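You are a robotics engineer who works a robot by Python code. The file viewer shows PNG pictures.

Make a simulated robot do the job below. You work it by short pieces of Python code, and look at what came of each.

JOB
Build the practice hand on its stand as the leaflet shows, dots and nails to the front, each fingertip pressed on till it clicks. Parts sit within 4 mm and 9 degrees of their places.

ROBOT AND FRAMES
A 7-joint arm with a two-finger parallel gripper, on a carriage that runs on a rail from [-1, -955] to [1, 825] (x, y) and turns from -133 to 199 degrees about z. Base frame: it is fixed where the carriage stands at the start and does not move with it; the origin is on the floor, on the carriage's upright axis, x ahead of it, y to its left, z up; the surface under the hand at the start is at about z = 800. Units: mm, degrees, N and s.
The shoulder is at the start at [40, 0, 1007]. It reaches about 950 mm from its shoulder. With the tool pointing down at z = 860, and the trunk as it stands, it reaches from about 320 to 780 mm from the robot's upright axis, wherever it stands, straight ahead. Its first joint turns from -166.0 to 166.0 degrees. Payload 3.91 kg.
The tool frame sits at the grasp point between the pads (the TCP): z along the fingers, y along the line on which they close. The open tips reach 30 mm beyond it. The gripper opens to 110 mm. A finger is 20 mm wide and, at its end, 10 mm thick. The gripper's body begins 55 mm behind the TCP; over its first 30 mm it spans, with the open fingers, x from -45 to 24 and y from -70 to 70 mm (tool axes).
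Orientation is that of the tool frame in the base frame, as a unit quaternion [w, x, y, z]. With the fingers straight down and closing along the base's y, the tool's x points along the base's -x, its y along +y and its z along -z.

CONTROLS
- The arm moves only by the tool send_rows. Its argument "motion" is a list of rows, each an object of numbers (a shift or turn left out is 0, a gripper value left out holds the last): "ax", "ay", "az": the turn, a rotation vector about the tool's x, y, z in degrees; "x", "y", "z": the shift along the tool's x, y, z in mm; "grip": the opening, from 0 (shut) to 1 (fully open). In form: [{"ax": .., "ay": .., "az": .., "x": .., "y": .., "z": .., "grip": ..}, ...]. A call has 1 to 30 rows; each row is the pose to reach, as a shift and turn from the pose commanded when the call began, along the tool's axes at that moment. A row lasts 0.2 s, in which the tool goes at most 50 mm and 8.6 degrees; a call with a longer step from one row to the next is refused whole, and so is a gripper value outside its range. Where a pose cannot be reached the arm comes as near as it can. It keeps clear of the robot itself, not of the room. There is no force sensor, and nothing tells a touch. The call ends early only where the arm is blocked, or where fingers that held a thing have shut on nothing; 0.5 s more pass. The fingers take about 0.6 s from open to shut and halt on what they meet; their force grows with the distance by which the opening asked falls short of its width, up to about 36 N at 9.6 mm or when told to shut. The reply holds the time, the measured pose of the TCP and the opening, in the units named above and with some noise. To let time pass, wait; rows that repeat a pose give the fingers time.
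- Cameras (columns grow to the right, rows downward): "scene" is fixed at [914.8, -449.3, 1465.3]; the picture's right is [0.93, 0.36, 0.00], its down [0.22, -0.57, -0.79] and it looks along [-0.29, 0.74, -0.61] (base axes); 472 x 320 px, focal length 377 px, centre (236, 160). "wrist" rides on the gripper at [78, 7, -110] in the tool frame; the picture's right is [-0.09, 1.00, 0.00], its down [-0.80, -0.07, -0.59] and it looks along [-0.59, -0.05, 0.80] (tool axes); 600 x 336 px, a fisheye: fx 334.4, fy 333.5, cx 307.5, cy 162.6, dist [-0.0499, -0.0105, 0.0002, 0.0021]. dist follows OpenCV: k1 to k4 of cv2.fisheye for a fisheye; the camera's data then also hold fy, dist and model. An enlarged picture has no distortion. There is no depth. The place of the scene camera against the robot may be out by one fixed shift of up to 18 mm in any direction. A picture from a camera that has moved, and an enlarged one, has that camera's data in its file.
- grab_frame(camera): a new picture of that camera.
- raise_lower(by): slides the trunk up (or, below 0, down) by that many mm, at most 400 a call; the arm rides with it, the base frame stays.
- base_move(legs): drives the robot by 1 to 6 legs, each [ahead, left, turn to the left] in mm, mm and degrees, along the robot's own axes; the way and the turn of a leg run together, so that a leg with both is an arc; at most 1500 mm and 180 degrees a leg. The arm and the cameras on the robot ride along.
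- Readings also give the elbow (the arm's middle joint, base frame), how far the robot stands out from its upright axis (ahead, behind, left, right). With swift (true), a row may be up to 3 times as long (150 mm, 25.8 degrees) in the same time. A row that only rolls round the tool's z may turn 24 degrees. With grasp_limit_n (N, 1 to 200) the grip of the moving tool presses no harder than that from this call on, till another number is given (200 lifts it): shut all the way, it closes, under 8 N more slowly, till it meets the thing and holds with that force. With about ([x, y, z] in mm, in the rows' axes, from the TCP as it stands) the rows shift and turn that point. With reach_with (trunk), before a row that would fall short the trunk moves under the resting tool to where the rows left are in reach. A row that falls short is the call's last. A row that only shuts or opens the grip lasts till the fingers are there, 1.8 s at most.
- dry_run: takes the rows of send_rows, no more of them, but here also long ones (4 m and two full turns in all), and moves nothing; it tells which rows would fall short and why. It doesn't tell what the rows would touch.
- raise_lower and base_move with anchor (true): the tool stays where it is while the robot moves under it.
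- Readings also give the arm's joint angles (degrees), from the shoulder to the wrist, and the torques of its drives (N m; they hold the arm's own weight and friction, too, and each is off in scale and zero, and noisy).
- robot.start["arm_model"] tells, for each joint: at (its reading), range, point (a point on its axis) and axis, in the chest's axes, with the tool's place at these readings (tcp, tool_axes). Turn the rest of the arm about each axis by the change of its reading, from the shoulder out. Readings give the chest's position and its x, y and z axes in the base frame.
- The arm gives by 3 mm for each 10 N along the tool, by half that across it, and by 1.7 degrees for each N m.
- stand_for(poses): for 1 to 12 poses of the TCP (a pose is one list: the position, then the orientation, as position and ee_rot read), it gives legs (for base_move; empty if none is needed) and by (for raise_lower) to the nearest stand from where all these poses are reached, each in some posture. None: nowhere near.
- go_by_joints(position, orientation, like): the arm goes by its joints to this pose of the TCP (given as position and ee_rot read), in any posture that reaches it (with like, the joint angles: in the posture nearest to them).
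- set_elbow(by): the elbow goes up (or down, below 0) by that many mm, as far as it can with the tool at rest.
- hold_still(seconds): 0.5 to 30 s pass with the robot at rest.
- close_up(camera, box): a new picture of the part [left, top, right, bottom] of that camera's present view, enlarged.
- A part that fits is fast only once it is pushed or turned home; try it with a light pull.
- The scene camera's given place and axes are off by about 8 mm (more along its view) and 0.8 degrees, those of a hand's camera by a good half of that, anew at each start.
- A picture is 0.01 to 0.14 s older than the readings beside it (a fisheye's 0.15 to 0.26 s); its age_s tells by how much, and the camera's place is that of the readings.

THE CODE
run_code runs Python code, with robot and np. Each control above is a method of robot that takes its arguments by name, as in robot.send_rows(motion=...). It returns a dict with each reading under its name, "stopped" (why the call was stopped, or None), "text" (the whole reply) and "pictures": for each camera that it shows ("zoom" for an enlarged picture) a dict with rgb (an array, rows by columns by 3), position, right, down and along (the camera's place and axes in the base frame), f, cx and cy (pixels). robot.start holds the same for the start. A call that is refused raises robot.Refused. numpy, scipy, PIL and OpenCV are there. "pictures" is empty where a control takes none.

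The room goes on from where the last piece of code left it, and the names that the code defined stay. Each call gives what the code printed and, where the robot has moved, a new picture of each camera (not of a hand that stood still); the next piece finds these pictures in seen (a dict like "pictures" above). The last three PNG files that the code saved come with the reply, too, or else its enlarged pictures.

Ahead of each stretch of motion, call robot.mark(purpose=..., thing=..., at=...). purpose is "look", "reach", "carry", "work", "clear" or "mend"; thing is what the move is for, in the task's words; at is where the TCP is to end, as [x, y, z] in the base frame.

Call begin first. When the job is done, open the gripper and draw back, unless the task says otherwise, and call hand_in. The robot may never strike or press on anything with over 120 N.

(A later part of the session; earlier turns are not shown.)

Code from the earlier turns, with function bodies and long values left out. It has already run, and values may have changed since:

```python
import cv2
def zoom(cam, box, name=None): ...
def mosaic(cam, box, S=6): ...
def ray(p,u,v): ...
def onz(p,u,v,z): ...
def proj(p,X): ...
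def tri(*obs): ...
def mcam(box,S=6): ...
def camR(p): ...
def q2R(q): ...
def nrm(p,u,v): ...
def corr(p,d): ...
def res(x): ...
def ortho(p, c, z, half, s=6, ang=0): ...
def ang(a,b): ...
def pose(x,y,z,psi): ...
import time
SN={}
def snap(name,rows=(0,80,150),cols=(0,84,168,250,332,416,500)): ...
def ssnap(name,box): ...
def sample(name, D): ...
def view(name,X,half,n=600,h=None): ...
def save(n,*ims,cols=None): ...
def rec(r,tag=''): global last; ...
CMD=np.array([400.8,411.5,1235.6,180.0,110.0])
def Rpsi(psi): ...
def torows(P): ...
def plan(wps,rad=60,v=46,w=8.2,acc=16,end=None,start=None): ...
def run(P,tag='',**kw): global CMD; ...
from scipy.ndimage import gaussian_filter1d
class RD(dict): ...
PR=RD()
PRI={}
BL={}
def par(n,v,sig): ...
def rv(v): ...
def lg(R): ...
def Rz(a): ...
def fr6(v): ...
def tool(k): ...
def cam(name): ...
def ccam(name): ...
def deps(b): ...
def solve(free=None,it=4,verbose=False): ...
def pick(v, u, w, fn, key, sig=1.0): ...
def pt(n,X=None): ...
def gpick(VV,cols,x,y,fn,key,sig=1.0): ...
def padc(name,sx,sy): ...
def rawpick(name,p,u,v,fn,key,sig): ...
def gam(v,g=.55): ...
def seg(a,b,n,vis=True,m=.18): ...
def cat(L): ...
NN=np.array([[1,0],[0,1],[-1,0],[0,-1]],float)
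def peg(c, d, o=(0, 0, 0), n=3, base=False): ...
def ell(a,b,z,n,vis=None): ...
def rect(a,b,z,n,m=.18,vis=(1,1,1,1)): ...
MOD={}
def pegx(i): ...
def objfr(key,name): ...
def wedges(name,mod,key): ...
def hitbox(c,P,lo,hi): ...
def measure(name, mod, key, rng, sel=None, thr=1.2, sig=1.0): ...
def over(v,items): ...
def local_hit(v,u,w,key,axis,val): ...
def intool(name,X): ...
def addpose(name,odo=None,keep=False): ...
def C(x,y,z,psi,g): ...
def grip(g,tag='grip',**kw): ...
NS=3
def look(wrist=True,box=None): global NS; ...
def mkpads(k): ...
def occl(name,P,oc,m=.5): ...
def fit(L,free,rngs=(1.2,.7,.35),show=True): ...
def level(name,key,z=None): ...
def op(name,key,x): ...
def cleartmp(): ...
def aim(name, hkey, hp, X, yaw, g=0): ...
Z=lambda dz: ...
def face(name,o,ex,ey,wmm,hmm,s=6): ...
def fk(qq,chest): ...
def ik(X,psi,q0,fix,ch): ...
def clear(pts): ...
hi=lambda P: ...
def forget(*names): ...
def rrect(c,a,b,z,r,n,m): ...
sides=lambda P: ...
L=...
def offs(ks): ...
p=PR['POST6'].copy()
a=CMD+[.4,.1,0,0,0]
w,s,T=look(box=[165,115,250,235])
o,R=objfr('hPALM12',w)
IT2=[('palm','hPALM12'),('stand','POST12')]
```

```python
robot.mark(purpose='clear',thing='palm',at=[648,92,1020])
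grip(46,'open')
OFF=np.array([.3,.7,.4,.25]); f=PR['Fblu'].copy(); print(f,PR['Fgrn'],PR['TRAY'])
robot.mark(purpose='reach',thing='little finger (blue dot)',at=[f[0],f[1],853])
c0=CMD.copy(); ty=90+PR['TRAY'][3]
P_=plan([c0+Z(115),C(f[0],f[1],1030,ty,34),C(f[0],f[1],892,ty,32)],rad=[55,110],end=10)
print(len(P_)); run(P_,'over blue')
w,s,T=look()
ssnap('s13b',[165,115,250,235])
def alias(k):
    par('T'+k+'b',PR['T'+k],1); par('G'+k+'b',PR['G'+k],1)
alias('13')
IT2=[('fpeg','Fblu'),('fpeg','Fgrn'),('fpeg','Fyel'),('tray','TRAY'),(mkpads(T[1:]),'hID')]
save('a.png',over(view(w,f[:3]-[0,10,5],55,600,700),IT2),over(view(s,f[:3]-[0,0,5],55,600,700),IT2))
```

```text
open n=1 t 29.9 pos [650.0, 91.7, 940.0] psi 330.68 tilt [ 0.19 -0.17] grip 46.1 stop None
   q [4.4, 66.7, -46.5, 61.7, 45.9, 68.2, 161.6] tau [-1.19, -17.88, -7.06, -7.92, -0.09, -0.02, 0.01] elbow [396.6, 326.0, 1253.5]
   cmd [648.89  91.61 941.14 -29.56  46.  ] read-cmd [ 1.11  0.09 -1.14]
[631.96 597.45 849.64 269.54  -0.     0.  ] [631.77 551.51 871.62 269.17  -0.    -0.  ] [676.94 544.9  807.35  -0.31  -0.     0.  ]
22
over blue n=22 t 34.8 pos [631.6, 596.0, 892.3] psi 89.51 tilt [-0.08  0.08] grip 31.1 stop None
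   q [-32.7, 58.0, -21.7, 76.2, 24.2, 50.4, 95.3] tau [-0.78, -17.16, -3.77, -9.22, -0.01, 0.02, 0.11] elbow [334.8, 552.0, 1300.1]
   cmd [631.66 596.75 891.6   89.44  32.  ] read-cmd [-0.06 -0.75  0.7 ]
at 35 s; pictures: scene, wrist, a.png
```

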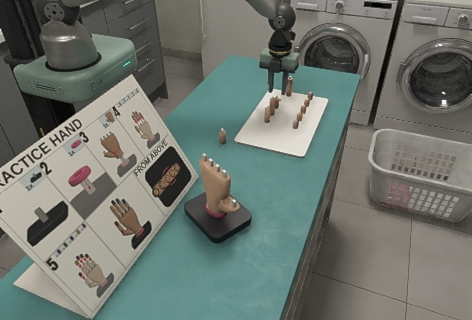

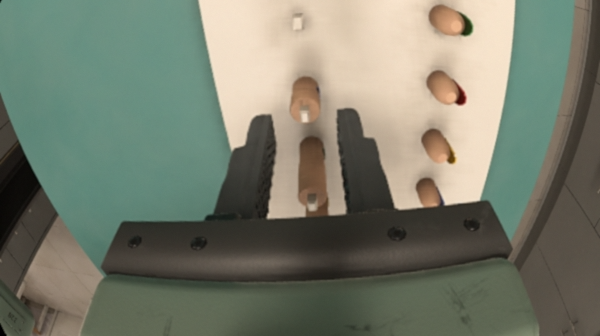

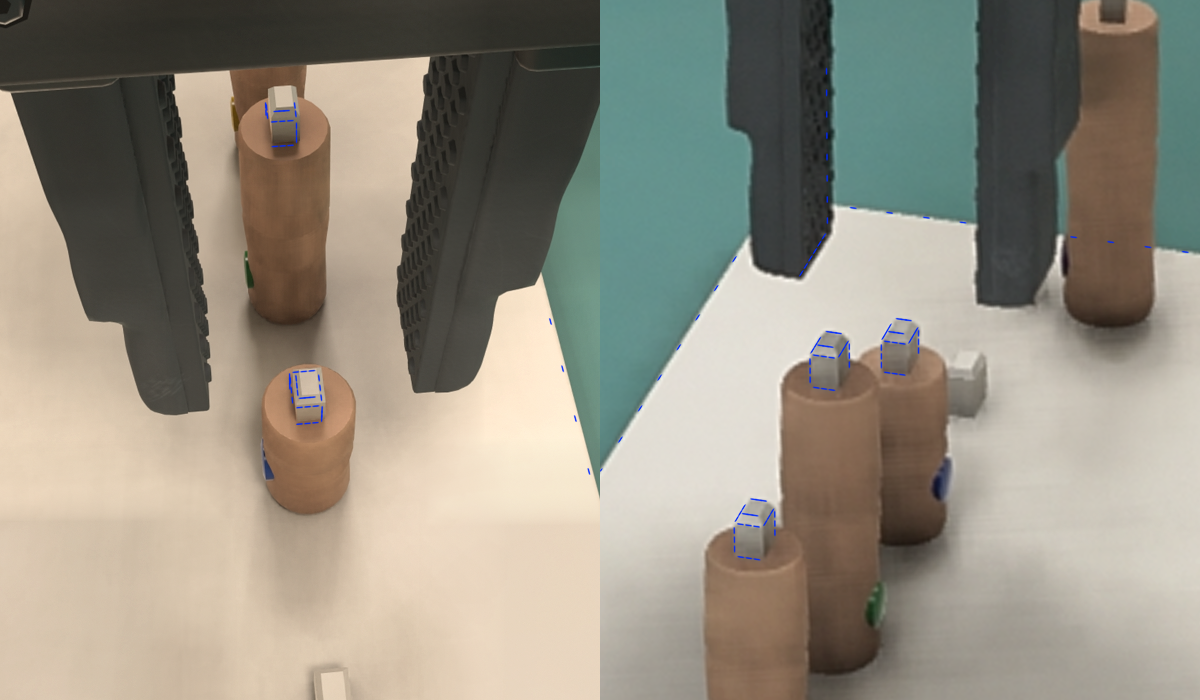

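```python
def side(name,X,wmm,hmm,s=8):
    oc,_=cam(name); d=np.array(X)-oc; ex=np.cross(d,[0,0,1]); ex/=np.linalg.norm(ex); return face(name,X,ex,[0,0,-1],wmm,hmm,s)
fit([(w,'fpeg','Fblu'),(w,'fpeg','Fgrn'),(w,'tray','TRAY'),(s,'pads13','hID')],[T]); offs([13]); print(intool(w,PR['Fblu'][:3]))
ims=[side(n,[*PR[k][:2],z],26,90) for n,k,z in[('s0','Fpur',847.4),('s0','Fyel',847.4),('w3','Fyel',847.4),('w0','Fgrn',847.4),('w0','Fblu',847.4),('w0','Fred',840)]]
o,R=fr6(PR['TRAY']); print([R.T@(PR[k][:3]-o) for k in('Fyel','Fgrn','Fblu')])
tp=[o+R@[45,-40+46*i,15] for i in range(5)]
save('a.png',*ims)
save('b.png',side('s0',tp[0],30,45,10),side('w3',tp[0],30,45,10),view(w,tp[2],15,300,450),view(w,tp[3],15,300,450))
```

```text
('w13', 'fpeg', 'Fblu') 27 med 0.24 out 3
   ('w13', 'fpeg', 'Fgrn') 18 med 0.79 out 3
   ('w13', 'tray', 'TRAY') 30 med 0.30 out 3
   ('s13', 'pads13', 'hID') 14 med 0.35 out 0
T13 [632.52 597.71 891.67  89.61   0.18  -0.12] +- [0.04 0.08 0.09 0.04 0.06 0.03]
13 [0.87 0.97 0.07 0.16] [ 0.18 -0.12] [ 0.92  1.71 -0.63]
[ -0.41   0.65 -42.03]
[array([-45.22, -39.68,  56.25]), array([-45.2 ,   6.36,  64.27]), array([-45.27,  52.3 ,  42.29])]
at 35 s; pictures: a.png, b.png
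```

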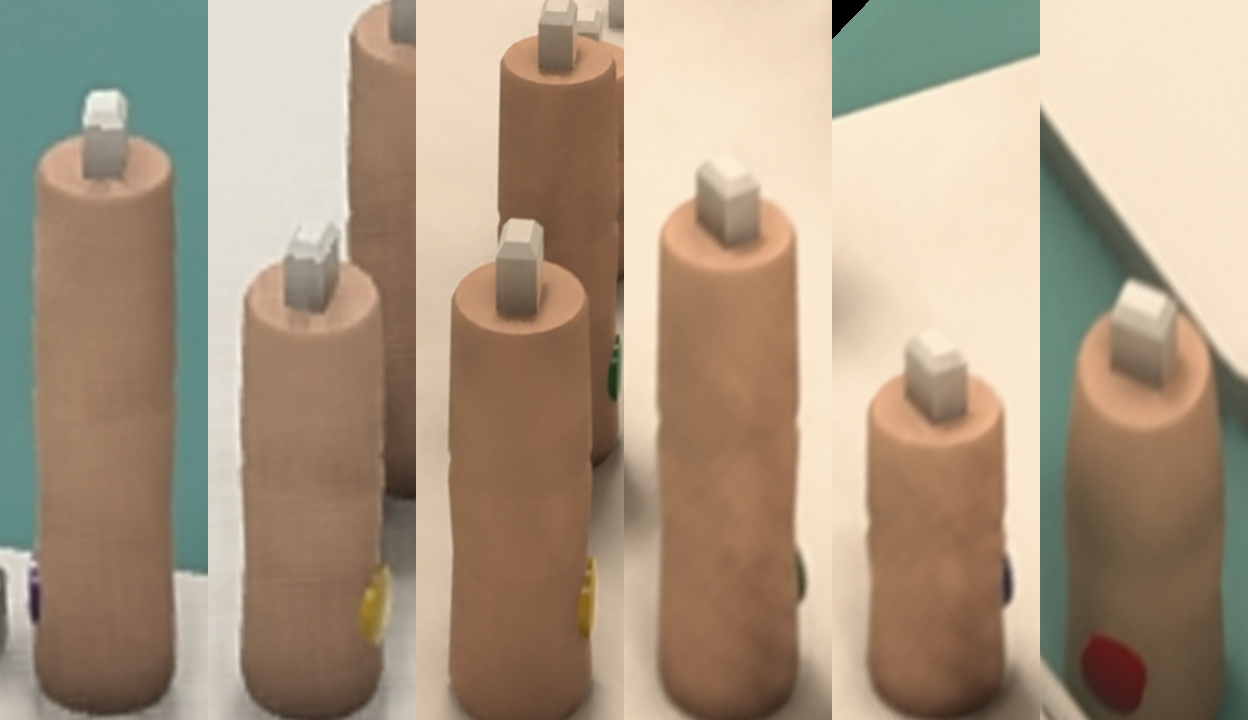

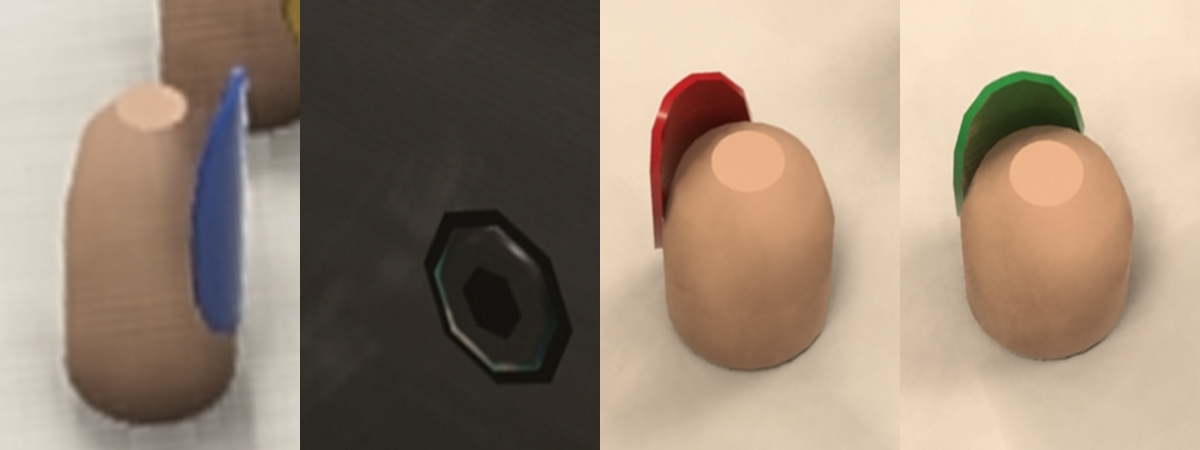

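```python
FLEN=dict(blu=34,grn=56,red=40,yel=48,pur=64)
def sil(c,zs,rs):
    D=np.hypot(c[0],c[1]); a=np.arctan2(c[1],c[0]); b=np.arccos(np.clip(rs/D,-1,1)); P=[]
    for sg in(-1,1): P.append(np.c_[rs*np.cos(a+sg*b),rs*np.sin(a+sg*b),zs])
    P=np.vstack(P); return P,np.tile([0,0,1.],(len(P),1)),np.ones(len(P),bool)
def arc(c,r,z,n,a0,a1):
    t=np.arctan2(c[1],c[0])+np.radians(np.linspace(a0,a1,n))
    return np.c_[r*np.cos(t),r*np.sin(t),np.full(n,z)],np.c_[-np.sin(t),np.cos(t),np.zeros(n)],np.ones(n,bool)
def mkfin(n):
    par('dF'+n,[8.25,8.7 if n!='red' else 9.7]+[8.7 if n!='red' else 9.8]*8,.4); L=FLEN[n]
    def f(c):
        d=PR['dF'+n]; return cat([peg(c,PR['dTPEG'],base=True),arc(c,d[0],-8,8,110,250),arc(c,d[1],-8-L+.5,6,-55,55),sil(c,-8-L*np.linspace(.2,.9,8),d[2:])])
    MOD['f'+n]=f
for n in FLEN: mkfin(n)
def cylocc(name,items):
    def sel(P):
        oc,_=cam(name); ok=np.ones(len(P),bool)
        for key,r,z0,z1 in items:
            o,R=objfr(key,name); Q=(P-o)@R; c=R.T@(oc-o); D=c-Q
            if np.ndim(r):
                ok&=~hitbox(c,Q+D*.004,[r[0],-r[2],z0],[r[1],r[2],z1]); continue
            A=(D[:,:2]**2).sum(1); B=(Q[:,:2]*D[:,:2]).sum(1); Cc=(Q[:,:2]**2).sum(1)-r*r; dd=B*B-A*Cc; sq=np.sqrt(np.maximum(dd,0))
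            t0=np.maximum((-B-sq)/A,0); t1=(-B+sq)/A
            ok&=~((dd>0)&(t1>0)&(Q[:,2]+t0*D[:,2]<z1)&(Q[:,2]+t1*D[:,2]>z0))
        return ok
    return sel
def body(mod,key):
    if mod[0]=='f' and mod[1:] in FLEN: return [(key,10.4 if mod=='fred' else 9.3,-8-FLEN[mod[1:]],-7.7),(key,4.5,-8,.3)]
    if mod=='tip': return [(key,9.8,-26,2)]
    if mod=='palm': return [(key,(-47,47,15),-70,-16.3),(key,(-32,74,15),-100,-76.3),(key,(-30,30,20),-140,-76.3)]
    return []
def scene(name,objs,meas=None):
    # objs: all (model,key) present; returns fit items with mutual occlusion
    return [(name,m,k,cylocc(name,[b for m2,k2 in objs if k2!=k for b in body(m2,k2)])) for m,k in objs if meas is None or k in meas]
par('dTRAY',[105,170,1.0],[2,2,.8]); MOD['tray']=lambda c:rrect(c,PR['dTRAY'][0],PR['dTRAY'][1],0,PR['dTRAY'][2],24,.08)
for k in [k for k in BL if k[0]=='e' and k[2]=='fpeg']: BL.pop(k)
FING=[('f'+n,'F'+n) for n in FLEN]
L=scene('s13',FING,['Fyel','Fgrn','Fblu','Fpur'])+scene('s0',FING+[('palm','PALM0')],['Fyel','Fgrn','Fblu','Fpur','Fred'])+scene('s13b',FING,['Fred'])+scene('w0',FING,['Fyel','Fgrn','Fblu'])+scene('w1',FING)+scene('w2',FING)+scene('w3',FING,['Fyel','Fgrn'])+scene('w13',FING,['Fblu','Fgrn'])
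fit(L,['dF'+n for n in FLEN],(.8,),show=False)
o,R=objfr('hPALM12','w12'); par('PALM',list(o)+[-29.35,0,0],[2,2,2,2,.7,.7]); par('POST13',PR['POST12'],[2,2,.3,1,.02,.02])
fit([('s13b','palm','PALM')]+scene('s13b',[('palm','PALM'),('stand','POST13')],['POST13']),['PALM','POST13'])
def onpost(pal,post):
    def b(): o,R=fr6(PR[pal]); return np.append((o+R@[0,0,-113]-PR[post][:3]-[0,0,-15.3])/[.25,.25,.15],(PR[post][2]-PR['POST'][2])/.03)
    BL[('on',pal,post)]=(b,False)
onpost('PALM','POST13')
for k in('POST6','POST12'):
    PRI[k][1][2]=5; BL[('z',k)]=((lambda k:lambda:np.array([(PR[k][2]-PR['POST'][2])/.03]))(k),False)
t=time.time(); fit(L+[('w13','tray','TRAY'),('s13','pads13','hID'),('w11','stand','POST6',sides)],None,(.5,.3)); print(time.time()-t)
for k in ['HE','SC','PALM','POST','POST6','POST13','TRAY','dTRAY','dSTAND','dTPEG']+[a+n for n in FLEN for a in('F','dF')]: print(k,PR[k])
offs(range(3,14)); print(intool(w,PR['Fblu'][:3]))
save('a.png',over(view(w,PR['Fblu'][:3]-[0,0,15],20,400),FING),over(view(w,PR['Fgrn'][:3]-[0,0,20],30,400),FING),over(view('s13b',PR['Fred'][:3]-[0,0,25],30,400),FING))
```

```text
('s13b', 'palm', 'PALM') 165 med 0.09 out 0
   ('s13b', 'stand', 'POST13') 8 med 0.02 out 0
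PALM [648.    92.08 964.16 -29.44  -0.05  -0.06] +- [0.28 0.57 0.55 0.13 0.17 0.14]
POST13 [648.11  92.32 865.91 150.53  -0.     0.  ] +- [0.65 0.65 0.3  0.86 0.02 0.02]
   ('s13', 'fblu', 'Fblu') 43 med 0.14 out 3
   ('s13', 'fgrn', 'Fgrn') 46 med 0.15 out 2
   ('s13', 'fyel', 'Fyel') 54 med 0.13 out 0
   ('s13', 'fpur', 'Fpur') 47 med 0.12 out 2
   ('s0', 'fblu', 'Fblu') 43 med 0.17 out 3
   ('s0', 'fgrn', 'Fgrn') 46 med 0.12 out 2
   ('s0', 'fred', 'Fred') 40 med 0.11 out 3
   ('s0', 'fyel', 'Fyel') 53 med 0.15 out 1
   ('s0', 'fpur', 'Fpur') 54 med 0.14 out 2
   ('s13b', 'fred', 'Fred') 54 med 0.22 out 3
   ('w0', 'fblu', 'Fblu') 62 med 0.14 out 0
   ('w0', 'fgrn', 'Fgrn') 62 med 0.15 out 1
   ('w0', 'fyel', 'Fyel') 57 med 0.14 out 0
   ('w1', 'fblu', 'Fblu') 58 med 0.16 out 1
   ('w1', 'fgrn', 'Fgrn') 56 med 0.20 out 2
   ('w1', 'fred', 'Fred') 56 med 0.20 out 1
   ('w1', 'fyel', 'Fyel') 59 med 0.16 out 1
   ('w1', 'fpur', 'Fpur') 60 med 0.17 out 0
   ('w2', 'fgrn', 'Fgrn') 57 med 0.22 out 2
   ('w2', 'fred', 'Fred') 56 med 0.24 out 5
   ('w2', 'fyel', 'Fyel') 55 med 0.16 out 3
   ('w2', 'fpur', 'Fpur') 20 med 0.32 out 3
   ('w3', 'fgrn', 'Fgrn') 40 med 0.23 out 3
   ('w3', 'fyel', 'Fyel') 54 med 0.16 out 2
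   ('w13', 'fblu', 'Fblu') 57 med 0.21 out 5
   ('w13', 'fgrn', 'Fgrn') 45 med 0.25 out 6
   ('w13', 'tray', 'TRAY') 30 med 0.09 out 0
   ('s13', 'pads13', 'hID') 14 med 0.08 out 0
   ('w11', 'stand', 'POST6') 24 med 0.32 out 0
4.576398849487305
HE [  85.76    9.06 -117.67    0.36   -0.27    0.03]
SC [ 918.55 -442.72 1449.38   -1.04   -0.93    0.15]
PALM [647.9   92.4  963.48 -29.38  -0.01  -0.03]
POST [648.07  92.36 865.76 150.66   0.    -0.  ]
POST6 [648.17  92.07 865.76 150.64  -0.     0.  ]
POST13 [647.98  92.37 865.76 150.69  -0.     0.  ]
TRAY [676.55 544.36 807.87  -0.25  -0.     0.  ]
dTRAY [104.97 170.07   0.86]
dSTAND [67.55 54.5  41.93  1.34]
dTPEG [3.51 2.55 1.01 1.52 7.98]
Fblu [631.7  596.67 849.8  269.8    0.    -0.02]
dFblu [8.05 8.67 8.69 8.76 8.68 8.79 8.54 8.32 8.59 8.73]
Fgrn [631.51 550.69 871.81 269.73   0.01  -0.01]
dFgrn [8.03 8.93 8.77 8.86 8.87 8.86 8.55 8.49 8.69 8.85]
Fred [542.75 365.07 847.76 121.54  -0.01   0.  ]
dFred [ 8.12  9.94  9.64 10.01 10.08 10.07  9.94  9.7   9.93 10.04]
Fyel [631.31 504.72 863.75 269.74  -0.01  -0.01]
dFyel [8.01 8.86 8.77 8.88 8.86 8.89 8.53 8.43 8.71 8.81]
Fpur [649.04 687.52 879.93  99.27  -0.01   0.  ]
dFpur [8.12 8.84 8.77 8.84 8.82 8.81 8.54 8.49 8.66 8.81]
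3 [ 0.15  0.99 -1.15  0.25] [-0.16  0.03] [ 1.55 -1.21 -0.95]
4 [0.34 0.58 0.7  0.25] [0.01 0.11] [-0.57 -0.23 -0.33]
5 [ 0.84  0.56 -0.5   0.09] [-0.25 -0.07] [ 0.17 -0.29 -0.77]
6 [ 1.24 -0.4   1.32  0.31] [-0.12 -0.11] [ 0.85 -0.84  1.41]
7 [-0.06  0.99  2.68  0.28] [-0.2  -0.24] [-1.05  1.75  0.17]
8 [-0.12  1.18  0.23  0.27] [-0.05 -0.21] [-1.04  0.98  0.13]
9 [ 0.7  -0.69  0.79  0.28] [-0.09 -0.22] [ 0.79 -0.13 -0.71]
10 [0.4  0.15 0.94 0.17] [-0.09 -0.15] [0.35 0.45 1.44]
11 [-0.11  0.26  1.02  0.16] [-0.21 -0.15] [-0.71  1.06  0.56]
12 [-0.49  1.18  2.19  0.22] [-0.11 -0.17] [-1.1   0.69 -1.17]
13 [0.72 0.25 0.35 0.13] [0.13 0.03] [ 0.78  1.   -0.35]
[ -0.43   0.65 -42.15]
at 35 s; pictures: a.png
```

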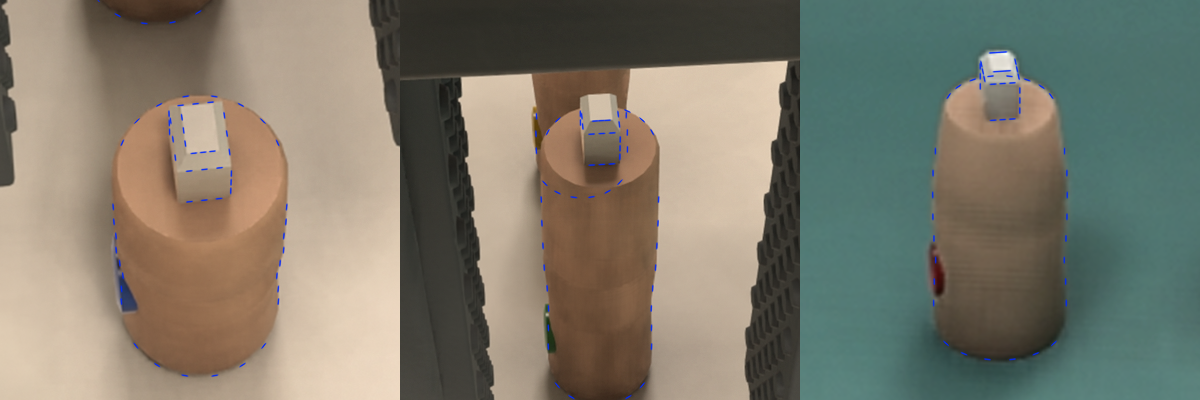

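```python
OFF=np.array([.5,.3,.6,.2]); f=PR['Fblu'].copy()
run(plan([C(f[0],f[1],878,f[3]-180,32),C(f[0],f[1],852.5,f[3]-180,32)],rad=8,acc=8,end=6),'down')
grip(0)
w,s,T=look()
def grab(n,w,key,mod,dpsi=180):
    o,R=tool(w); par(n,list(intool(w,PR[key][:3]))+[(PR[key][3]-PR['T'+w[1:]][3]),0,0],[3,3,3,15,3,3])
grab('hblu',w,'Fblu','fblu')
FING=[x for x in FING if x[1]!='Fblu']; ob=FING+[('fblu','hblu'),('tray','TRAY'),(mkpads(T[1:]),'hID')]
fit(scene(w,ob,['hblu','Fgrn','TRAY'])+scene(s,ob,['hID']),[T,'hblu']); offs([T[1:]]); print(objfr('hblu',w)[0]-f[:3])
save('a.png',over(view(w,f[:3]-[0,0,15],25,500),ob),over(view(s,f[:3]-[0,0,15],35,500),ob))
```

```text
down n=5 t 36.1 pos [630.8, 595.6, 851.8] psi 89.51 tilt [-0.08  0.08] grip 31.1 stop None
   q [-32.0, 61.8, -20.5, 75.5, 25.1, 47.2, 94.8] tau [-0.13, -17.12, -3.26, -9.43, 0.06, -0.03, 0.04] elbow [343.5, 556.7, 1274.7]
   cmd [631.2  596.37 851.9   89.6   32.  ] read-cmd [-0.4  -0.77 -0.1 ]
grip n=1 t 36.7 pos [630.8, 595.6, 851.8] psi 89.51 tilt [-0.08  0.08] grip 16.3 stop None
   q [-32.0, 61.8, -20.5, 75.5, 25.1, 47.2, 94.8] tau [-0.45, -17.26, -3.65, -9.11, -0.01, 0.07, 0.07] elbow [343.5, 556.7, 1274.7]
   cmd [631.2  596.37 851.9   89.6    0.  ] read-cmd [-0.4  -0.77 -0.1 ]
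   ('w14', 'fgrn', 'Fgrn') 14 med 0.45 out 2
   ('w14', 'fblu', 'hblu') 52 med 0.35 out 12
   ('w14', 'tray', 'TRAY') 30 med 0.13 out 0
   ('s14', 'pads14', 'hID') 4 med 0.21 out 0
T14 [631.58 596.84 851.21  89.59   0.14  -0.01] +- [0.06 0.09 0.08 0.04 0.06 0.04]
hblu [ -0.29   0.09  -1.55 179.6   -0.1   -0.07] +- [0.27 0.04 0.37 0.7  0.09 0.17]
14 [ 0.37  0.48 -0.69 -0.01] [ 0.14 -0.01] [ 0.78  1.24 -0.59]
[-0.22 -0.11 -0.14]
at 37 s; pictures: scene, wrist, a.png
```

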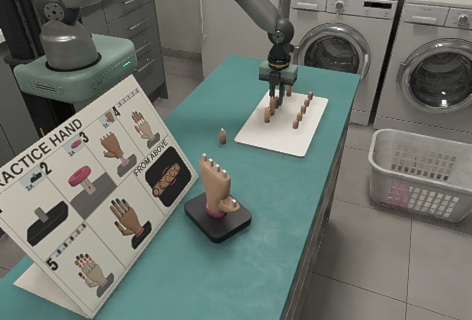

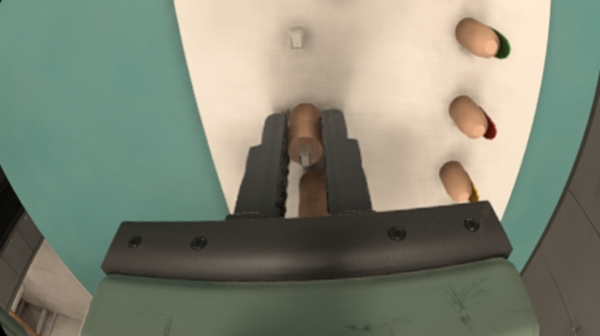

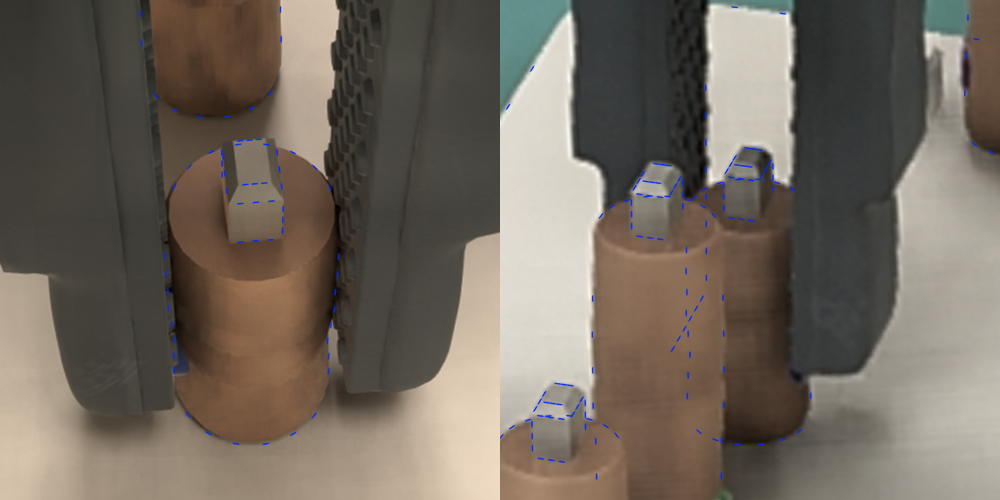

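```python
def pegw(i,key='PALM'): o,R=fr6(PR[key]); return o+R@pegx(i)
X=pegw(0); yaw=PR['PALM'][3]+180; hz=-PR['hblu'][2]+8+34
robot.mark(purpose='carry',thing='little finger (blue dot)',at=[X[0],X[1],X[2]-16+hz])
c0=CMD.copy()
P_=plan([np.array([c0[0],c0[1],1045,c0[3],0]),C(X[0],X[1],X[2]+hz+40,yaw,0),C(X[0],X[1],X[2]+hz+5,yaw,0)],rad=[110,32],end=8,start=8)
run(P_,'blue over peg')
w,s,T=look(box=[160,95,250,235])
par('hblu2',PR['hblu'],[1,1,2,15,3,3])
HAND=[('palm','PALM'),('stand','POST13')]
ob=HAND+[('fblu','hblu2'),(mkpads(T[1:]),'hID')]
save('a.png',over(view(w,X+[8,-4,15],35,600),ob),over(view(s,X+[0,0,20],35,600),ob))
```

```text
blue over peg n=21 t 41.5 pos [617.4, 109.9, 1010.8] psi 150.34 tilt [-0.11  0.03] grip 16.3 stop None
   q [17.5, 48.0, -13.9, 71.6, 11.6, 61.9, -2.7] tau [-0.39, -16.6, -1.39, -11.46, 0.08, 0.09, 0.0] elbow [331.4, 280.4, 1353.0]
   cmd [ 617.24  109.08 1011.41  150.42    0.  ] read-cmd [ 0.16  0.82 -0.61]
at 41 s; pictures: scene, wrist, a.png
```

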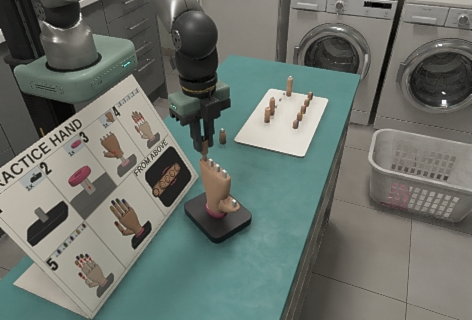

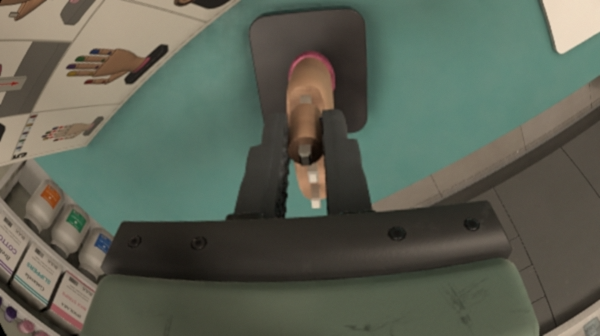

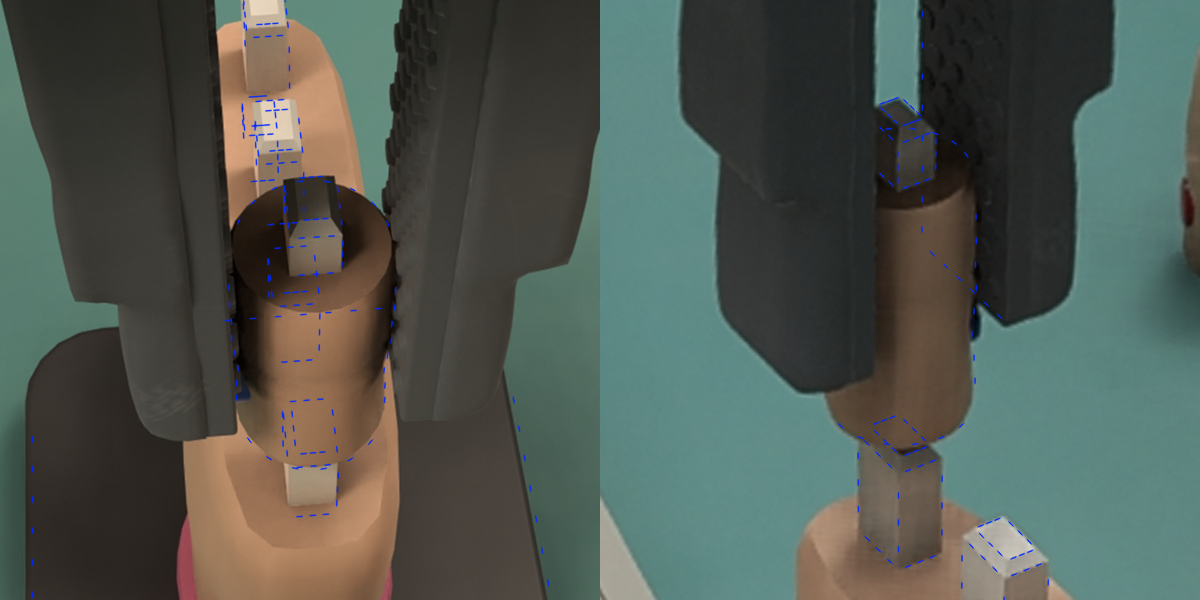

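```python
def loc(w,s,T,ob,held,extra=()):
    pads=(mkpads(T[1:]),'hID'); ob=ob+[pads]
    fit(scene(w,ob,[k for m,k in ob if m in('stand','tray')])+scene(s,ob,['hID']),[T],(2.5,1.2),show=False)
    ks=[k for m,k in ob if k!='hID']
    fit(scene(w,ob,[held]),[held],(1.0,.6),show=False) if held else 0
    fit(scene(w,ob,ks)+scene(s,ob,[k for m,k in ob if m!='tray']),[T]+([held] if held else [])+list(extra),(.8,.5,.3)); offs([T[1:]])
    return ob
def rel(w,held,hp,X,yaw):
    o,R=objfr(held,w); d=o+R@np.array(hp,float)-X
    print('offset world',d,'along/across',(Rz(yaw).T@d)[:2],'dyaw %.2f'%((np.degrees(np.arctan2(R[1,0],R[0,0]))-yaw+180)%360-180),'tilt',np.degrees(R[:2,2]))
    return d
ob=loc(w,s,T,HAND+[('fblu','hblu2')],'hblu2')
rel(w,'hblu2',[0,0,-42],X,PR['PALM'][3])
save('a.png',over(view(w,X+[8,-4,15],35,450),ob),over(view(s,X+[0,0,20],35,450),ob))
```

```text
('w15', 'palm', 'PALM') 27 med 0.83 out 9
   ('w15', 'stand', 'POST13') 24 med 0.11 out 0
   ('w15', 'fblu', 'hblu2') 54 med 0.40 out 11
   ('s15', 'palm', 'PALM') 147 med 0.09 out 0
   ('s15', 'stand', 'POST13') 8 med 0.09 out 0
   ('s15', 'fblu', 'hblu2') 38 med 0.46 out 10
   ('s15', 'pads15', 'hID') 5 med 0.14 out 0
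T15 [ 617.32  109.18 1010.33  150.4    -0.13    0.17] +- [0.11 0.11 0.16 0.06 0.04 0.05]
hblu2 [ -0.57   0.02  -1.96 180.24  -0.06   0.34] +- [0.13 0.03 0.17 0.65 0.08 0.12]
15 [ 0.07  0.09 -1.08 -0.01] [-0.13  0.17] [-0.08 -0.72 -0.47]
offset world [ 0.16 -0.7   2.91] along/across [ 0.49 -0.53] dyaw 0.03 tilt [-0.16  0.25]
at 41 s; pictures: a.png
```

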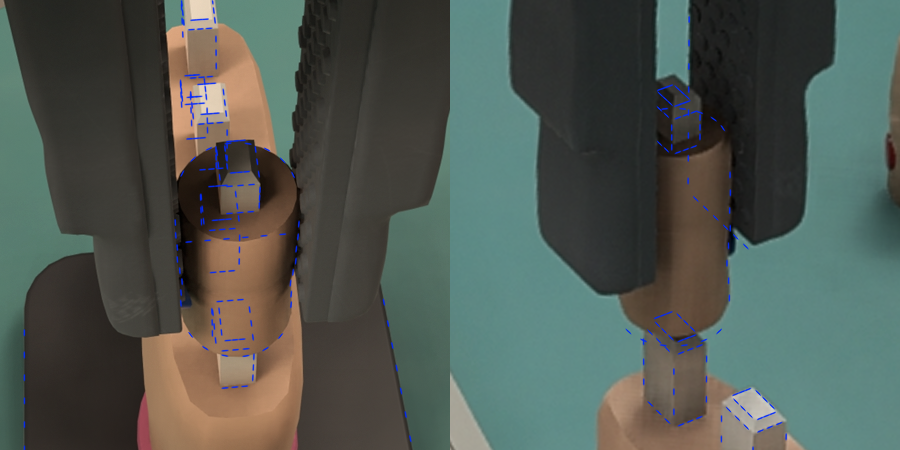

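```python
def coarse(L,key,dims,grids,sm=3.0,show=True):
    Gs=[];Js=[]; s=np.arange(-70,70.1,.5)
    for it in L:
        name,mod,k=it[:3]; P,Tn,vis,oc,Rc=wedges(name,mod,k); vis=vis&~occl(name,P,oc)
        if len(it)>3: vis&=it[3](P)
        D=(P-oc)@Rc; D/=np.linalg.norm(D,axis=1)[:,None]; N=np.cross(D,Tn@Rc); N/=np.linalg.norm(N,axis=1)[:,None]+1e-12; Tc=np.cross(N,D)
        i=np.where(vis&(D[:,2]>.2))[0]
        if not len(i): continue
        J=[]
        for d in dims:
            PR[key][d]+=.01; P2,_,_,o2,R2=wedges(name,mod,k); PR[key][d]-=.01
            D2=(P2-o2)@R2; D2/=np.linalg.norm(D2,axis=1)[:,None]; J.append(((D2-D)*N).sum(1)[i]*2000/.01)
        J=np.array(J).T
        if np.abs(J).max()<1e-3: continue
        Q=D[i,None,None]+N[i,None,None]*s[None,:,None,None]/2000+Tc[i,None,None]*np.linspace(-2,2,3)[None,None,:,None]/2000
        I=sample(name,Q.reshape(len(i),-1,3)).reshape(len(i),len(s),3,3).astype(float); ok=(I.max(3)>0).all(2)
        G=np.linalg.norm(gaussian_filter1d(I.mean(2),1.6,axis=1,order=1),axis=2)*2; G*=gaussian_filter1d(ok*1.,4,axis=1)>.99
        G=G/(G+6); G=gaussian_filter1d(G,sm if name[0]=='w' else .5,axis=1); Gs.append(G);Js.append(J)
    G=np.vstack(Gs);J=np.vstack(Js); X=np.stack(np.meshgrid(*grids,indexing='ij'),-1).reshape(-1,len(dims)); sc=np.zeros(len(X))
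    for g,j in zip(G,J): sc+=np.interp(X@j,s,g)
    b=X[sc.argmax()]; PR[key][list(dims)]+=b
    if show: print('coarse',key,b,'score %.2f'%(sc.max()/len(G)))
gr=lambda r,st:np.arange(-r,r+1e-6,st)
def dropedges(*names):
    for k in [k for k in BL if k[0]=='e' and k[1] in names]: BL.pop(k)
def loc(w,s,T,ob,held=None,extra=(),zr=3):
    pads=(mkpads(T[1:]),'hID'); ob=ob+[pads]; dropedges(w,s)
    solve([T],it=2); PR[T][:3]=SN[s]['cmd'][:3]+OFF[:3]
    if held:
        PR[held]=PRI[held][0].copy(); coarse(scene(w,ob,[held]),held,(0,1,3),[gr(1,.1),gr(.5,.1),gr(12,1)])
    L=scene(w,ob,[k for m,k in ob if k!='hID'])+scene(s,ob,[k for m,k in ob if m!='tray'])
    coarse(L,T,(0,1,2),[gr(2.4,.15),gr(2.4,.15),gr(zr,.15)])
    fit(L,[T]+([held] if held else [])+list(extra),(.4,.3)); offs([T[1:]])
    return ob
def over(v,items):
    im=v['rgb'].copy()
    for name,mod,key,sel in scene(v['name'],items):
        P,Tn,vis,oc,Rc=wedges(name,mod,key); vis=vis&~occl(name,P,oc)&sel(P)
        for p,t in zip(P[vis],Tn[vis]):
            a=proj(v,p); d=proj(v,p+t*.1)-a; d*=3/np.linalg.norm(d)
            if np.abs(a).max()<5000: cv2.line(im,tuple(((a-d-.5)*16).astype(int).tolist()),tuple(((a+d-.5)*16).astype(int).tolist()),(255,255,0) if key[0]=='h' else (0,60,255),1,cv2.LINE_AA,4)
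    return im
ob=loc(w,s,T,HAND+[('fblu','hblu2')],'hblu2')
rel(w,'hblu2',[0,0,-42],X,PR['PALM'][3])
save('a.png',over(view(w,X+[8,-4,15],35,450),ob),over(view(s,X+[0,0,20],35,450),ob))
```

```text
coarse hblu2 [-0.  -0.1  0. ] score 0.49
coarse T15 [-0.75  0.45 -0.9 ] score 0.46
   ('w15', 'palm', 'PALM') 45 med 0.43 out 3
   ('w15', 'stand', 'POST13') 24 med 0.32 out 6
   ('w15', 'fblu', 'hblu2') 56 med 0.37 out 15
   ('s15', 'palm', 'PALM') 153 med 0.09 out 0
   ('s15', 'stand', 'POST13') 8 med 0.09 out 0
   ('s15', 'fblu', 'hblu2') 45 med 0.14 out 3
   ('s15', 'pads15', 'hID') 5 med 0.39 out 0
T15 [ 616.99  110.12 1011.26  150.37   -0.22    0.25] +- [0.1  0.09 0.17 0.05 0.04 0.05]
hblu2 [ -0.38   0.    -1.69 180.17  -0.05   0.45] +- [0.13 0.03 0.17 0.64 0.08 0.12]
15 [-0.25  1.04 -0.15 -0.05] [-0.22  0.25] [-0.41  0.22  0.46]
offset world [-0.31  0.25  4.1 ] along/across [-0.39  0.07] dyaw -0.08 tilt [-0.17  0.4 ]
at 41 s; pictures: a.png
```

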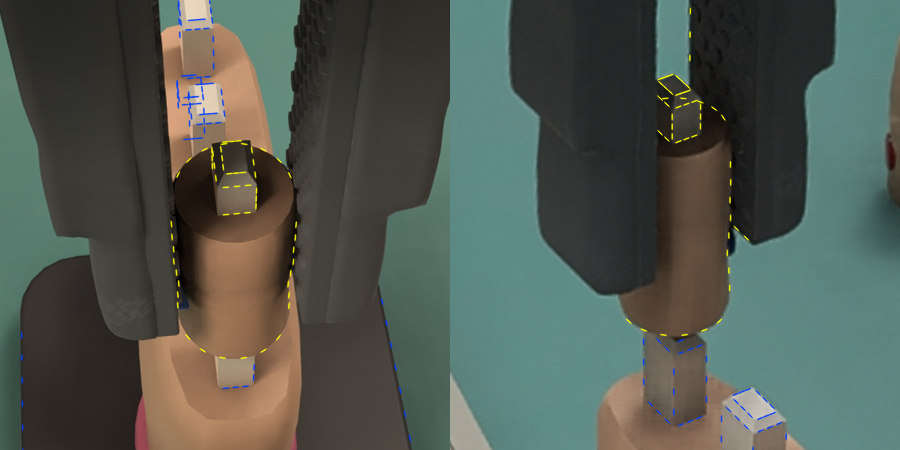

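```python
def scene(name,objs,meas=None):
    return [(name,m,k,cylocc(name,[b for m2,k2 in objs if (k2!=k or m=='palm') for b in body(m2,k2)])) for m,k in objs if meas is None or k in meas]
OFF=PR[T][:4]-CMD[:4]
a=aim(w,'hblu2',[0,0,-42],X,PR['PALM'][3]); print(a-CMD)
run(plan([a+Z(1.5),a+Z(-18)],rad=1,v=6,acc=3,start=1.5),'seat blue')
w,s,T=look(box=[160,100,250,235])
par('hblu3',PR['hblu2'],[1,1,2,15,3,3])
ob=loc(w,s,T,HAND+[('fblu','hblu3')],'hblu3',zr=5)
rel(w,'hblu3',[0,0,-42],X,PR['PALM'][3])
save('a.png',over(view(w,X+[8,-4,0],35,450),ob),over(view(s,X+[0,0,5],35,450),ob))
```

```text
[ 0.3  -0.25 -4.1   0.08  0.  ]
seat blue n=7 t 43.0 pos [617.5, 109.5, 991.7] psi 150.34 tilt [-0.08  0.14] grip 16.3 stop None
   q [17.6, 49.5, -13.5, 72.0, 11.8, 59.9, -2.9] tau [-0.68, -15.6, -1.78, -9.89, 0.02, -0.03, 0.04] elbow [337.7, 279.7, 1347.6]
   cmd [617.55 108.83 989.31 150.5    0.  ] read-cmd [-0.05  0.67  2.39]
coarse hblu3 [-0. -0.  0.] score 0.51
coarse T16 [ 0.75 -0.15  2.5 ] score 0.59
   ('w16', 'palm', 'PALM') 32 med 0.38 out 8
   ('w16', 'stand', 'POST13') 24 med 0.16 out 0
   ('w16', 'fblu', 'hblu3') 57 med 0.44 out 13
   ('s16', 'palm', 'PALM') 130 med 0.29 out 20
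   ('s16', 'stand', 'POST13') 8 med 0.06 out 0
   ('s16', 'fblu', 'hblu3') 42 med 0.23 out 2
   ('s16', 'pads16', 'hID') 5 med 0.75 out 0
T16 [618.24 109.65 991.41 150.53   0.02   0.08] +- [0.13 0.1  0.18 0.06 0.04 0.06]
hblu3 [ -0.24  -0.01  -1.48 179.89  -0.05   0.5 ] +- [0.15 0.03 0.2  0.64 0.08 0.13]
16 [0.69 0.82 2.1  0.03] [0.02 0.08] [ 0.74  0.15 -0.29]
offset world [  0.98   0.02 -15.53] along/across [0.84 0.5 ] dyaw -0.20 tilt [-0.38  0.18]
at 43 s; pictures: scene, wrist, a.png
```

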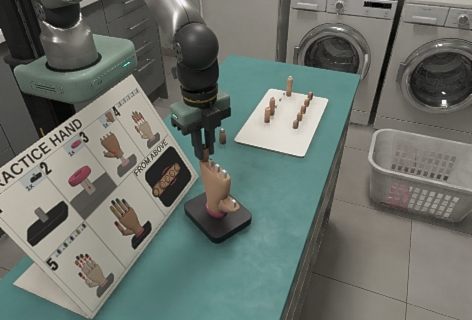

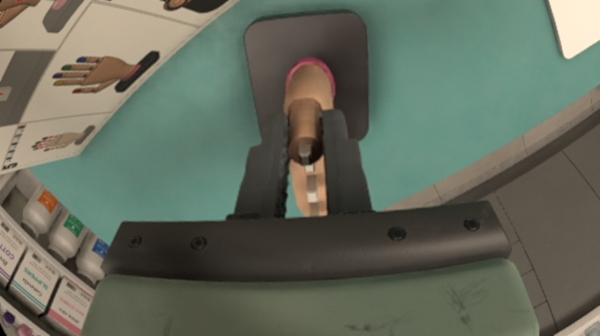

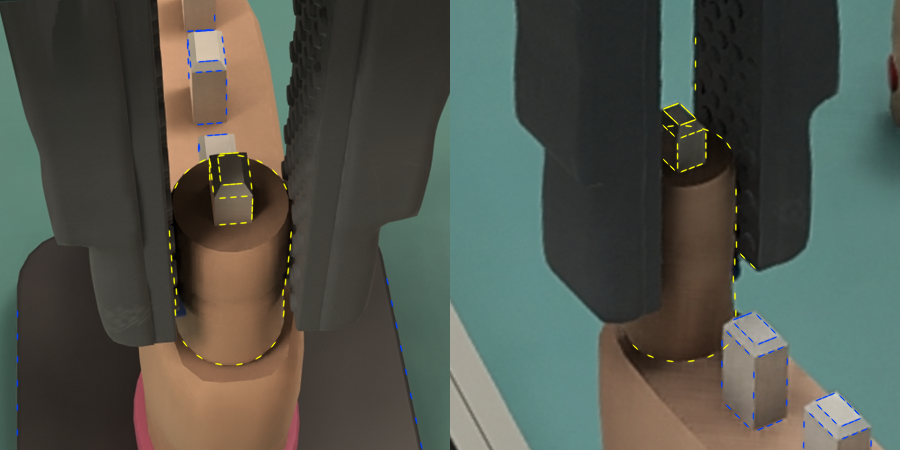

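```python
NAME=dict(blu='little finger (blue dot)',grn='ring finger (green dot)',pur='middle finger (purple dot)',yel='index finger (yellow dot)',red='thumb (red dot)')
IDX=dict(blu=0,grn=1,pur=2,yel=3,red=4)
OFF0=np.array([.3,.5,.1,.08])
def release(n,thing=None,g=30):
    robot.mark(purpose='clear',thing=thing or NAME[n],at=[float(CMD[0]),float(CMD[1]),float(CMD[2]+50)]); grip(g,'open')
def fetch(n,psi,up,depth=25,zc=1040):
    global OFF
    OFF=OFF0.copy(); f=PR['F'+n].copy(); zg=f[2]-8-depth+30; c0=CMD.copy()
    robot.mark(purpose='reach',thing=NAME[n],at=[f[0],f[1],zg])
    P_=plan([c0+Z(up+45),C(f[0],f[1],zc,psi,33),C(f[0],f[1],zg,psi,33)],rad=[45,zc-zg-55],end=6)
    run(P_,'to '+n)
def take(n):
    global FING
    f=PR['F'+n].copy(); grip(0); w,s,T=look(); grab('h'+n,w,'F'+n,'f'+n)
    FING=[x for x in FING if x[1]!='F'+n]
    ob=loc(w,s,T,FING+[('f'+n,'h'+n),('tray','TRAY')],'h'+n); print('moved by',objfr('h'+n,w)[0]-f[:3])
    return w,s,T,ob
def handcheck(newf=None):
    # scene-only look at the assembly with the hand away
    global HAND
    k=str(NS); ssnap('s'+k+'b',[160,85,250,235]); alias(k); nm='s'+k+'b'
    old=HAND[0][1]; new='PALM_'+k; par(new,PR[old],[1,1,.05,.7,.3,.3]); HAND[0]=('palm',new); onpost(new,'POST13')
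    fr=[new]
    if newf:
        X=pegw(IDX[newf],old); par('A'+newf,[X[0],X[1],X[2]-16+FLEN[newf]+8,PR[old][3],0,0],[.5,.5,.5,4,1,1]); HAND.append(('f'+newf,'A'+newf)); fr.append('A'+newf)
        coarse(scene(nm,HAND,['A'+newf]),'A'+newf,(0,2),[gr(2,.1),gr(3,.1)])
    fit(scene(nm,HAND),fr,(.5,.3))
    if newf: print('seat error',PR['A'+newf]-PRI['A'+newf][0])
    return nm
release('blu'); fetch('grn',PR['Fgrn'][3]-180,36)
w,s,T,ob=take('grn'); nm=handcheck('blu')
save('a.png',over(view(w,CMD[:3]-[0,0,20],30,400),ob),over(view(s,CMD[:3]-[0,0,25],40,400),ob),over(view(nm,pegw(1),45,400),HAND))
```

```text
open n=1 t 43.6 pos [618.4, 110.0, 989.2] psi 150.34 tilt [-0.08  0.14] grip 30.4 stop None
   q [17.6, 49.6, -13.5, 72.1, 11.9, 59.7, -2.9] tau [-0.23, -16.77, -2.01, -10.39, -0.06, 0.0, 0.0] elbow [337.9, 278.2, 1346.7]
   cmd [617.55 108.83 989.31 150.5   30.  ] read-cmd [ 0.85  1.17 -0.11]
to grn n=19 t 47.7 pos [631.7, 551.0, 868.1] psi 89.84 tilt [-0.32 -0.16] grip 33.4 stop None
   q [-28.8, 58.4, -20.9, 79.7, 24.6, 46.7, 90.2] tau [-0.71, -17.07, -3.38, -8.49, 0.05, -0.02, -0.01] elbow [346.8, 535.2, 1297.0]
   cmd [631.21 550.19 868.71  89.65  33.  ] read-cmd [ 0.49  0.81 -0.61]
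grip n=1 t 48.3 pos [631.6, 551.1, 868.2] psi 89.84 tilt [-0.32 -0.16] grip 15.9 stop None
   q [-28.8, 58.4, -20.9, 79.7, 24.6, 46.6, 90.2] tau [-0.14, -16.77, -3.43, -8.92, -0.07, 0.05, 0.02] elbow [346.8, 535.2, 1297.0]
   cmd [631.21 550.19 868.71  89.65   0.  ] read-cmd [ 0.39  0.91 -0.51]
coarse hgrn [-0.8  0.1  0. ] score 0.51
coarse T17 [ 0.3   0.15 -0.6 ] score 0.40
   ('w17', 'fyel', 'Fyel') 12 med 0.60 out 3
   ('w17', 'fgrn', 'hgrn') 51 med 0.48 out 10
   ('w17', 'tray', 'TRAY') 37 med 0.10 out 0
   ('s17', 'fyel', 'Fyel') 54 med 0.13 out 1
   ('s17', 'fpur', 'Fpur') 13 med 0.21 out 1
   ('s17', 'fgrn', 'hgrn') 40 med 0.15 out 3
   ('s17', 'pads17', 'hID') 2 med 0.03 out 0
T17 [631.67 550.75 868.03  89.81  -0.14   0.13] +- [0.06 0.14 0.1  0.03 0.05 0.04]
hgrn [ -0.22   0.1    3.76 179.35  -0.19  -0.1 ] +- [0.1  0.03 0.13 0.69 0.06 0.09]
17 [ 0.46  0.57 -0.67  0.16] [-0.14  0.13] [ 0.07 -0.35 -0.17]
moved by [ 0.06 -0.15 -0.02]
coarse Ablu [0.7 0.5] score 0.82
   ('s17b', 'palm', 'PALM_17') 132 med 0.10 out 0
   ('s17b', 'stand', 'POST13') 13 med 0.04 out 0
   ('s17b', 'fblu', 'Ablu') 62 med 0.11 out 1
PALM_17 [647.85  92.52 963.48 -29.96  -0.06  -0.05] +- [0.06 0.09 0.05 0.13 0.11 0.1 ]
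Ablu [618.19 109.78 989.66 -28.99   0.05   0.04] +- [0.21 0.36 0.3  2.1  0.46 0.35]
seat error [0.44 0.4  0.2  0.39 0.05 0.04]
at 48 s; pictures: scene, wrist, a.png
```

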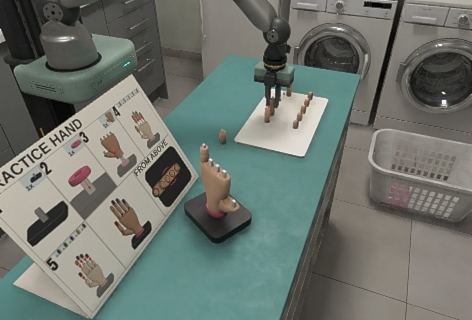

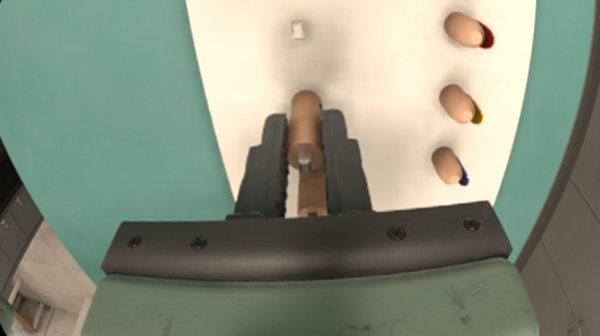

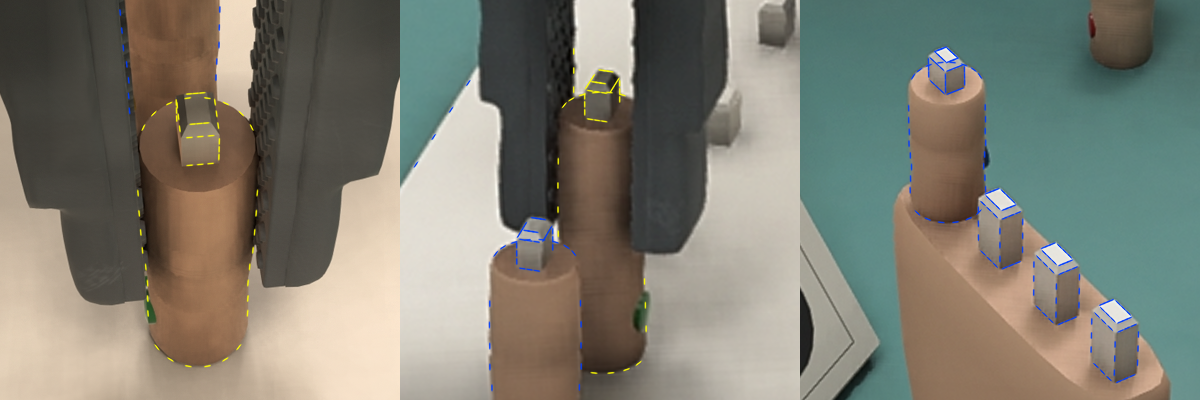

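```python
def carry(n,hi_=48,rad=35,via=None,gap=5):
    global OFF
    OFF=OFF0.copy(); pk=HAND[0][1]; X=pegw(IDX[n],pk); h=PR['h'+n]; Lb=8+FLEN[n]
    yaw=PR[pk][3]-h[3]; yaw=(yaw-150+180)%360-180+150; o,R=fr6(h); b=Rz(yaw)@(o+R@[0,0,-Lb]); G=X-b
    robot.mark(purpose='carry',thing=NAME[n],at=[G[0],G[1],G[2]-16]); c0=CMD.copy()
    if via is None: P_=plan([np.array([c0[0],c0[1],G[2]+hi_-10,c0[3],0]),C(G[0],G[1],G[2]+hi_,yaw,0),C(G[0],G[1],G[2]+gap,yaw,0)],rad=[110,rad],end=8,start=8)
    else: P_=via(c0,G,yaw)
    run(P_,n+' over peg')
    return check(n,'2')
def check(n,tag,zr=3):
    pk=HAND[0][1]; X=pegw(IDX[n],pk); w,s,T=look(box=[160,85,250,235]); hk='h'+n+tag
    par(hk,PR['h'+n+{'2':'','3':'2'}.get(tag,'2')],[1,1,2,15,3,3])
    ob=loc(w,s,T,HAND+[('f'+n,hk)],hk,zr=zr); d=rel(w,hk,[0,0,-8-FLEN[n]],X,PR[pk][3]); c=objfr(hk,w)[0]-[0,0,FLEN[n]*.6]
    save('a.png',over(view(w,c,35,450),ob),over(view(s,c,42,450),ob))
    return w,s,T,hk
def seat(n,w,hk,press=2):
    global OFF
    pk=HAND[0][1]; X=pegw(IDX[n],pk); OFF=PR['T'+w[1:]][:4]-CMD[:4]
    a=aim(w,hk,[0,0,-8-FLEN[n]],X,PR[pk][3]); print('corr',a-CMD)
    run(plan([a+Z(1.5),a+Z(-16-press)],rad=1,v=6,acc=3,start=1.5),'seat '+n)
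    return check(n,'3',5)
w,s,T,hk=carry('grn')
```

```text
grn over peg n=20 t 52.8 pos [637.9, 98.1, 1027.7] psi 150.57 tilt [ 0.05 -0.25] grip 15.9 stop None
   q [17.9, 50.9, -14.8, 63.3, 12.2, 67.1, -2.6] tau [-0.53, -17.03, -1.78, -11.12, 0.02, -0.01, 0.08] elbow [340.4, 275.9, 1336.9]
   cmd [ 637.41   97.74 1028.61  150.62    0.  ] read-cmd [ 0.49  0.36 -0.91]
coarse hgrn2 [-0. -0.  0.] score 0.50
coarse T18 [ 0.15 -0.   -0.15] score 0.59
   ('w18', 'stand', 'POST13') 25 med 0.38 out 0
   ('w18', 'fblu', 'Ablu') 55 med 0.36 out 12
   ('w18', 'fgrn', 'hgrn2') 47 med 0.45 out 11
   ('s18', 'palm', 'PALM_17') 119 med 0.08 out 0
   ('s18', 'stand', 'POST13') 13 med 0.04 out 0
   ('s18', 'fblu', 'Ablu') 14 med 0.21 out 0
   ('s18', 'fgrn', 'hgrn2') 40 med 0.21 out 2
   ('s18', 'pads18', 'hID') 4 med 0.57 out 0
T18 [ 638.02   98.17 1028.29  150.59   -0.2    -0.02] +- [0.08 0.06 0.2  0.06 0.03 0.04]
hgrn2 [ -0.08   0.03   3.96 179.69  -0.02   0.24] +- [0.14 0.03 0.18 0.67 0.06 0.1 ]
18 [ 0.61  0.43 -0.32 -0.03] [-0.2  -0.02] [0.12 0.07 0.59]
offset world [ 0.47 -0.49  4.78] along/across [ 0.66 -0.19] dyaw 0.23 tilt [-0.24  0.3 ]
at 53 s; pictures: scene, wrist, a.png
```

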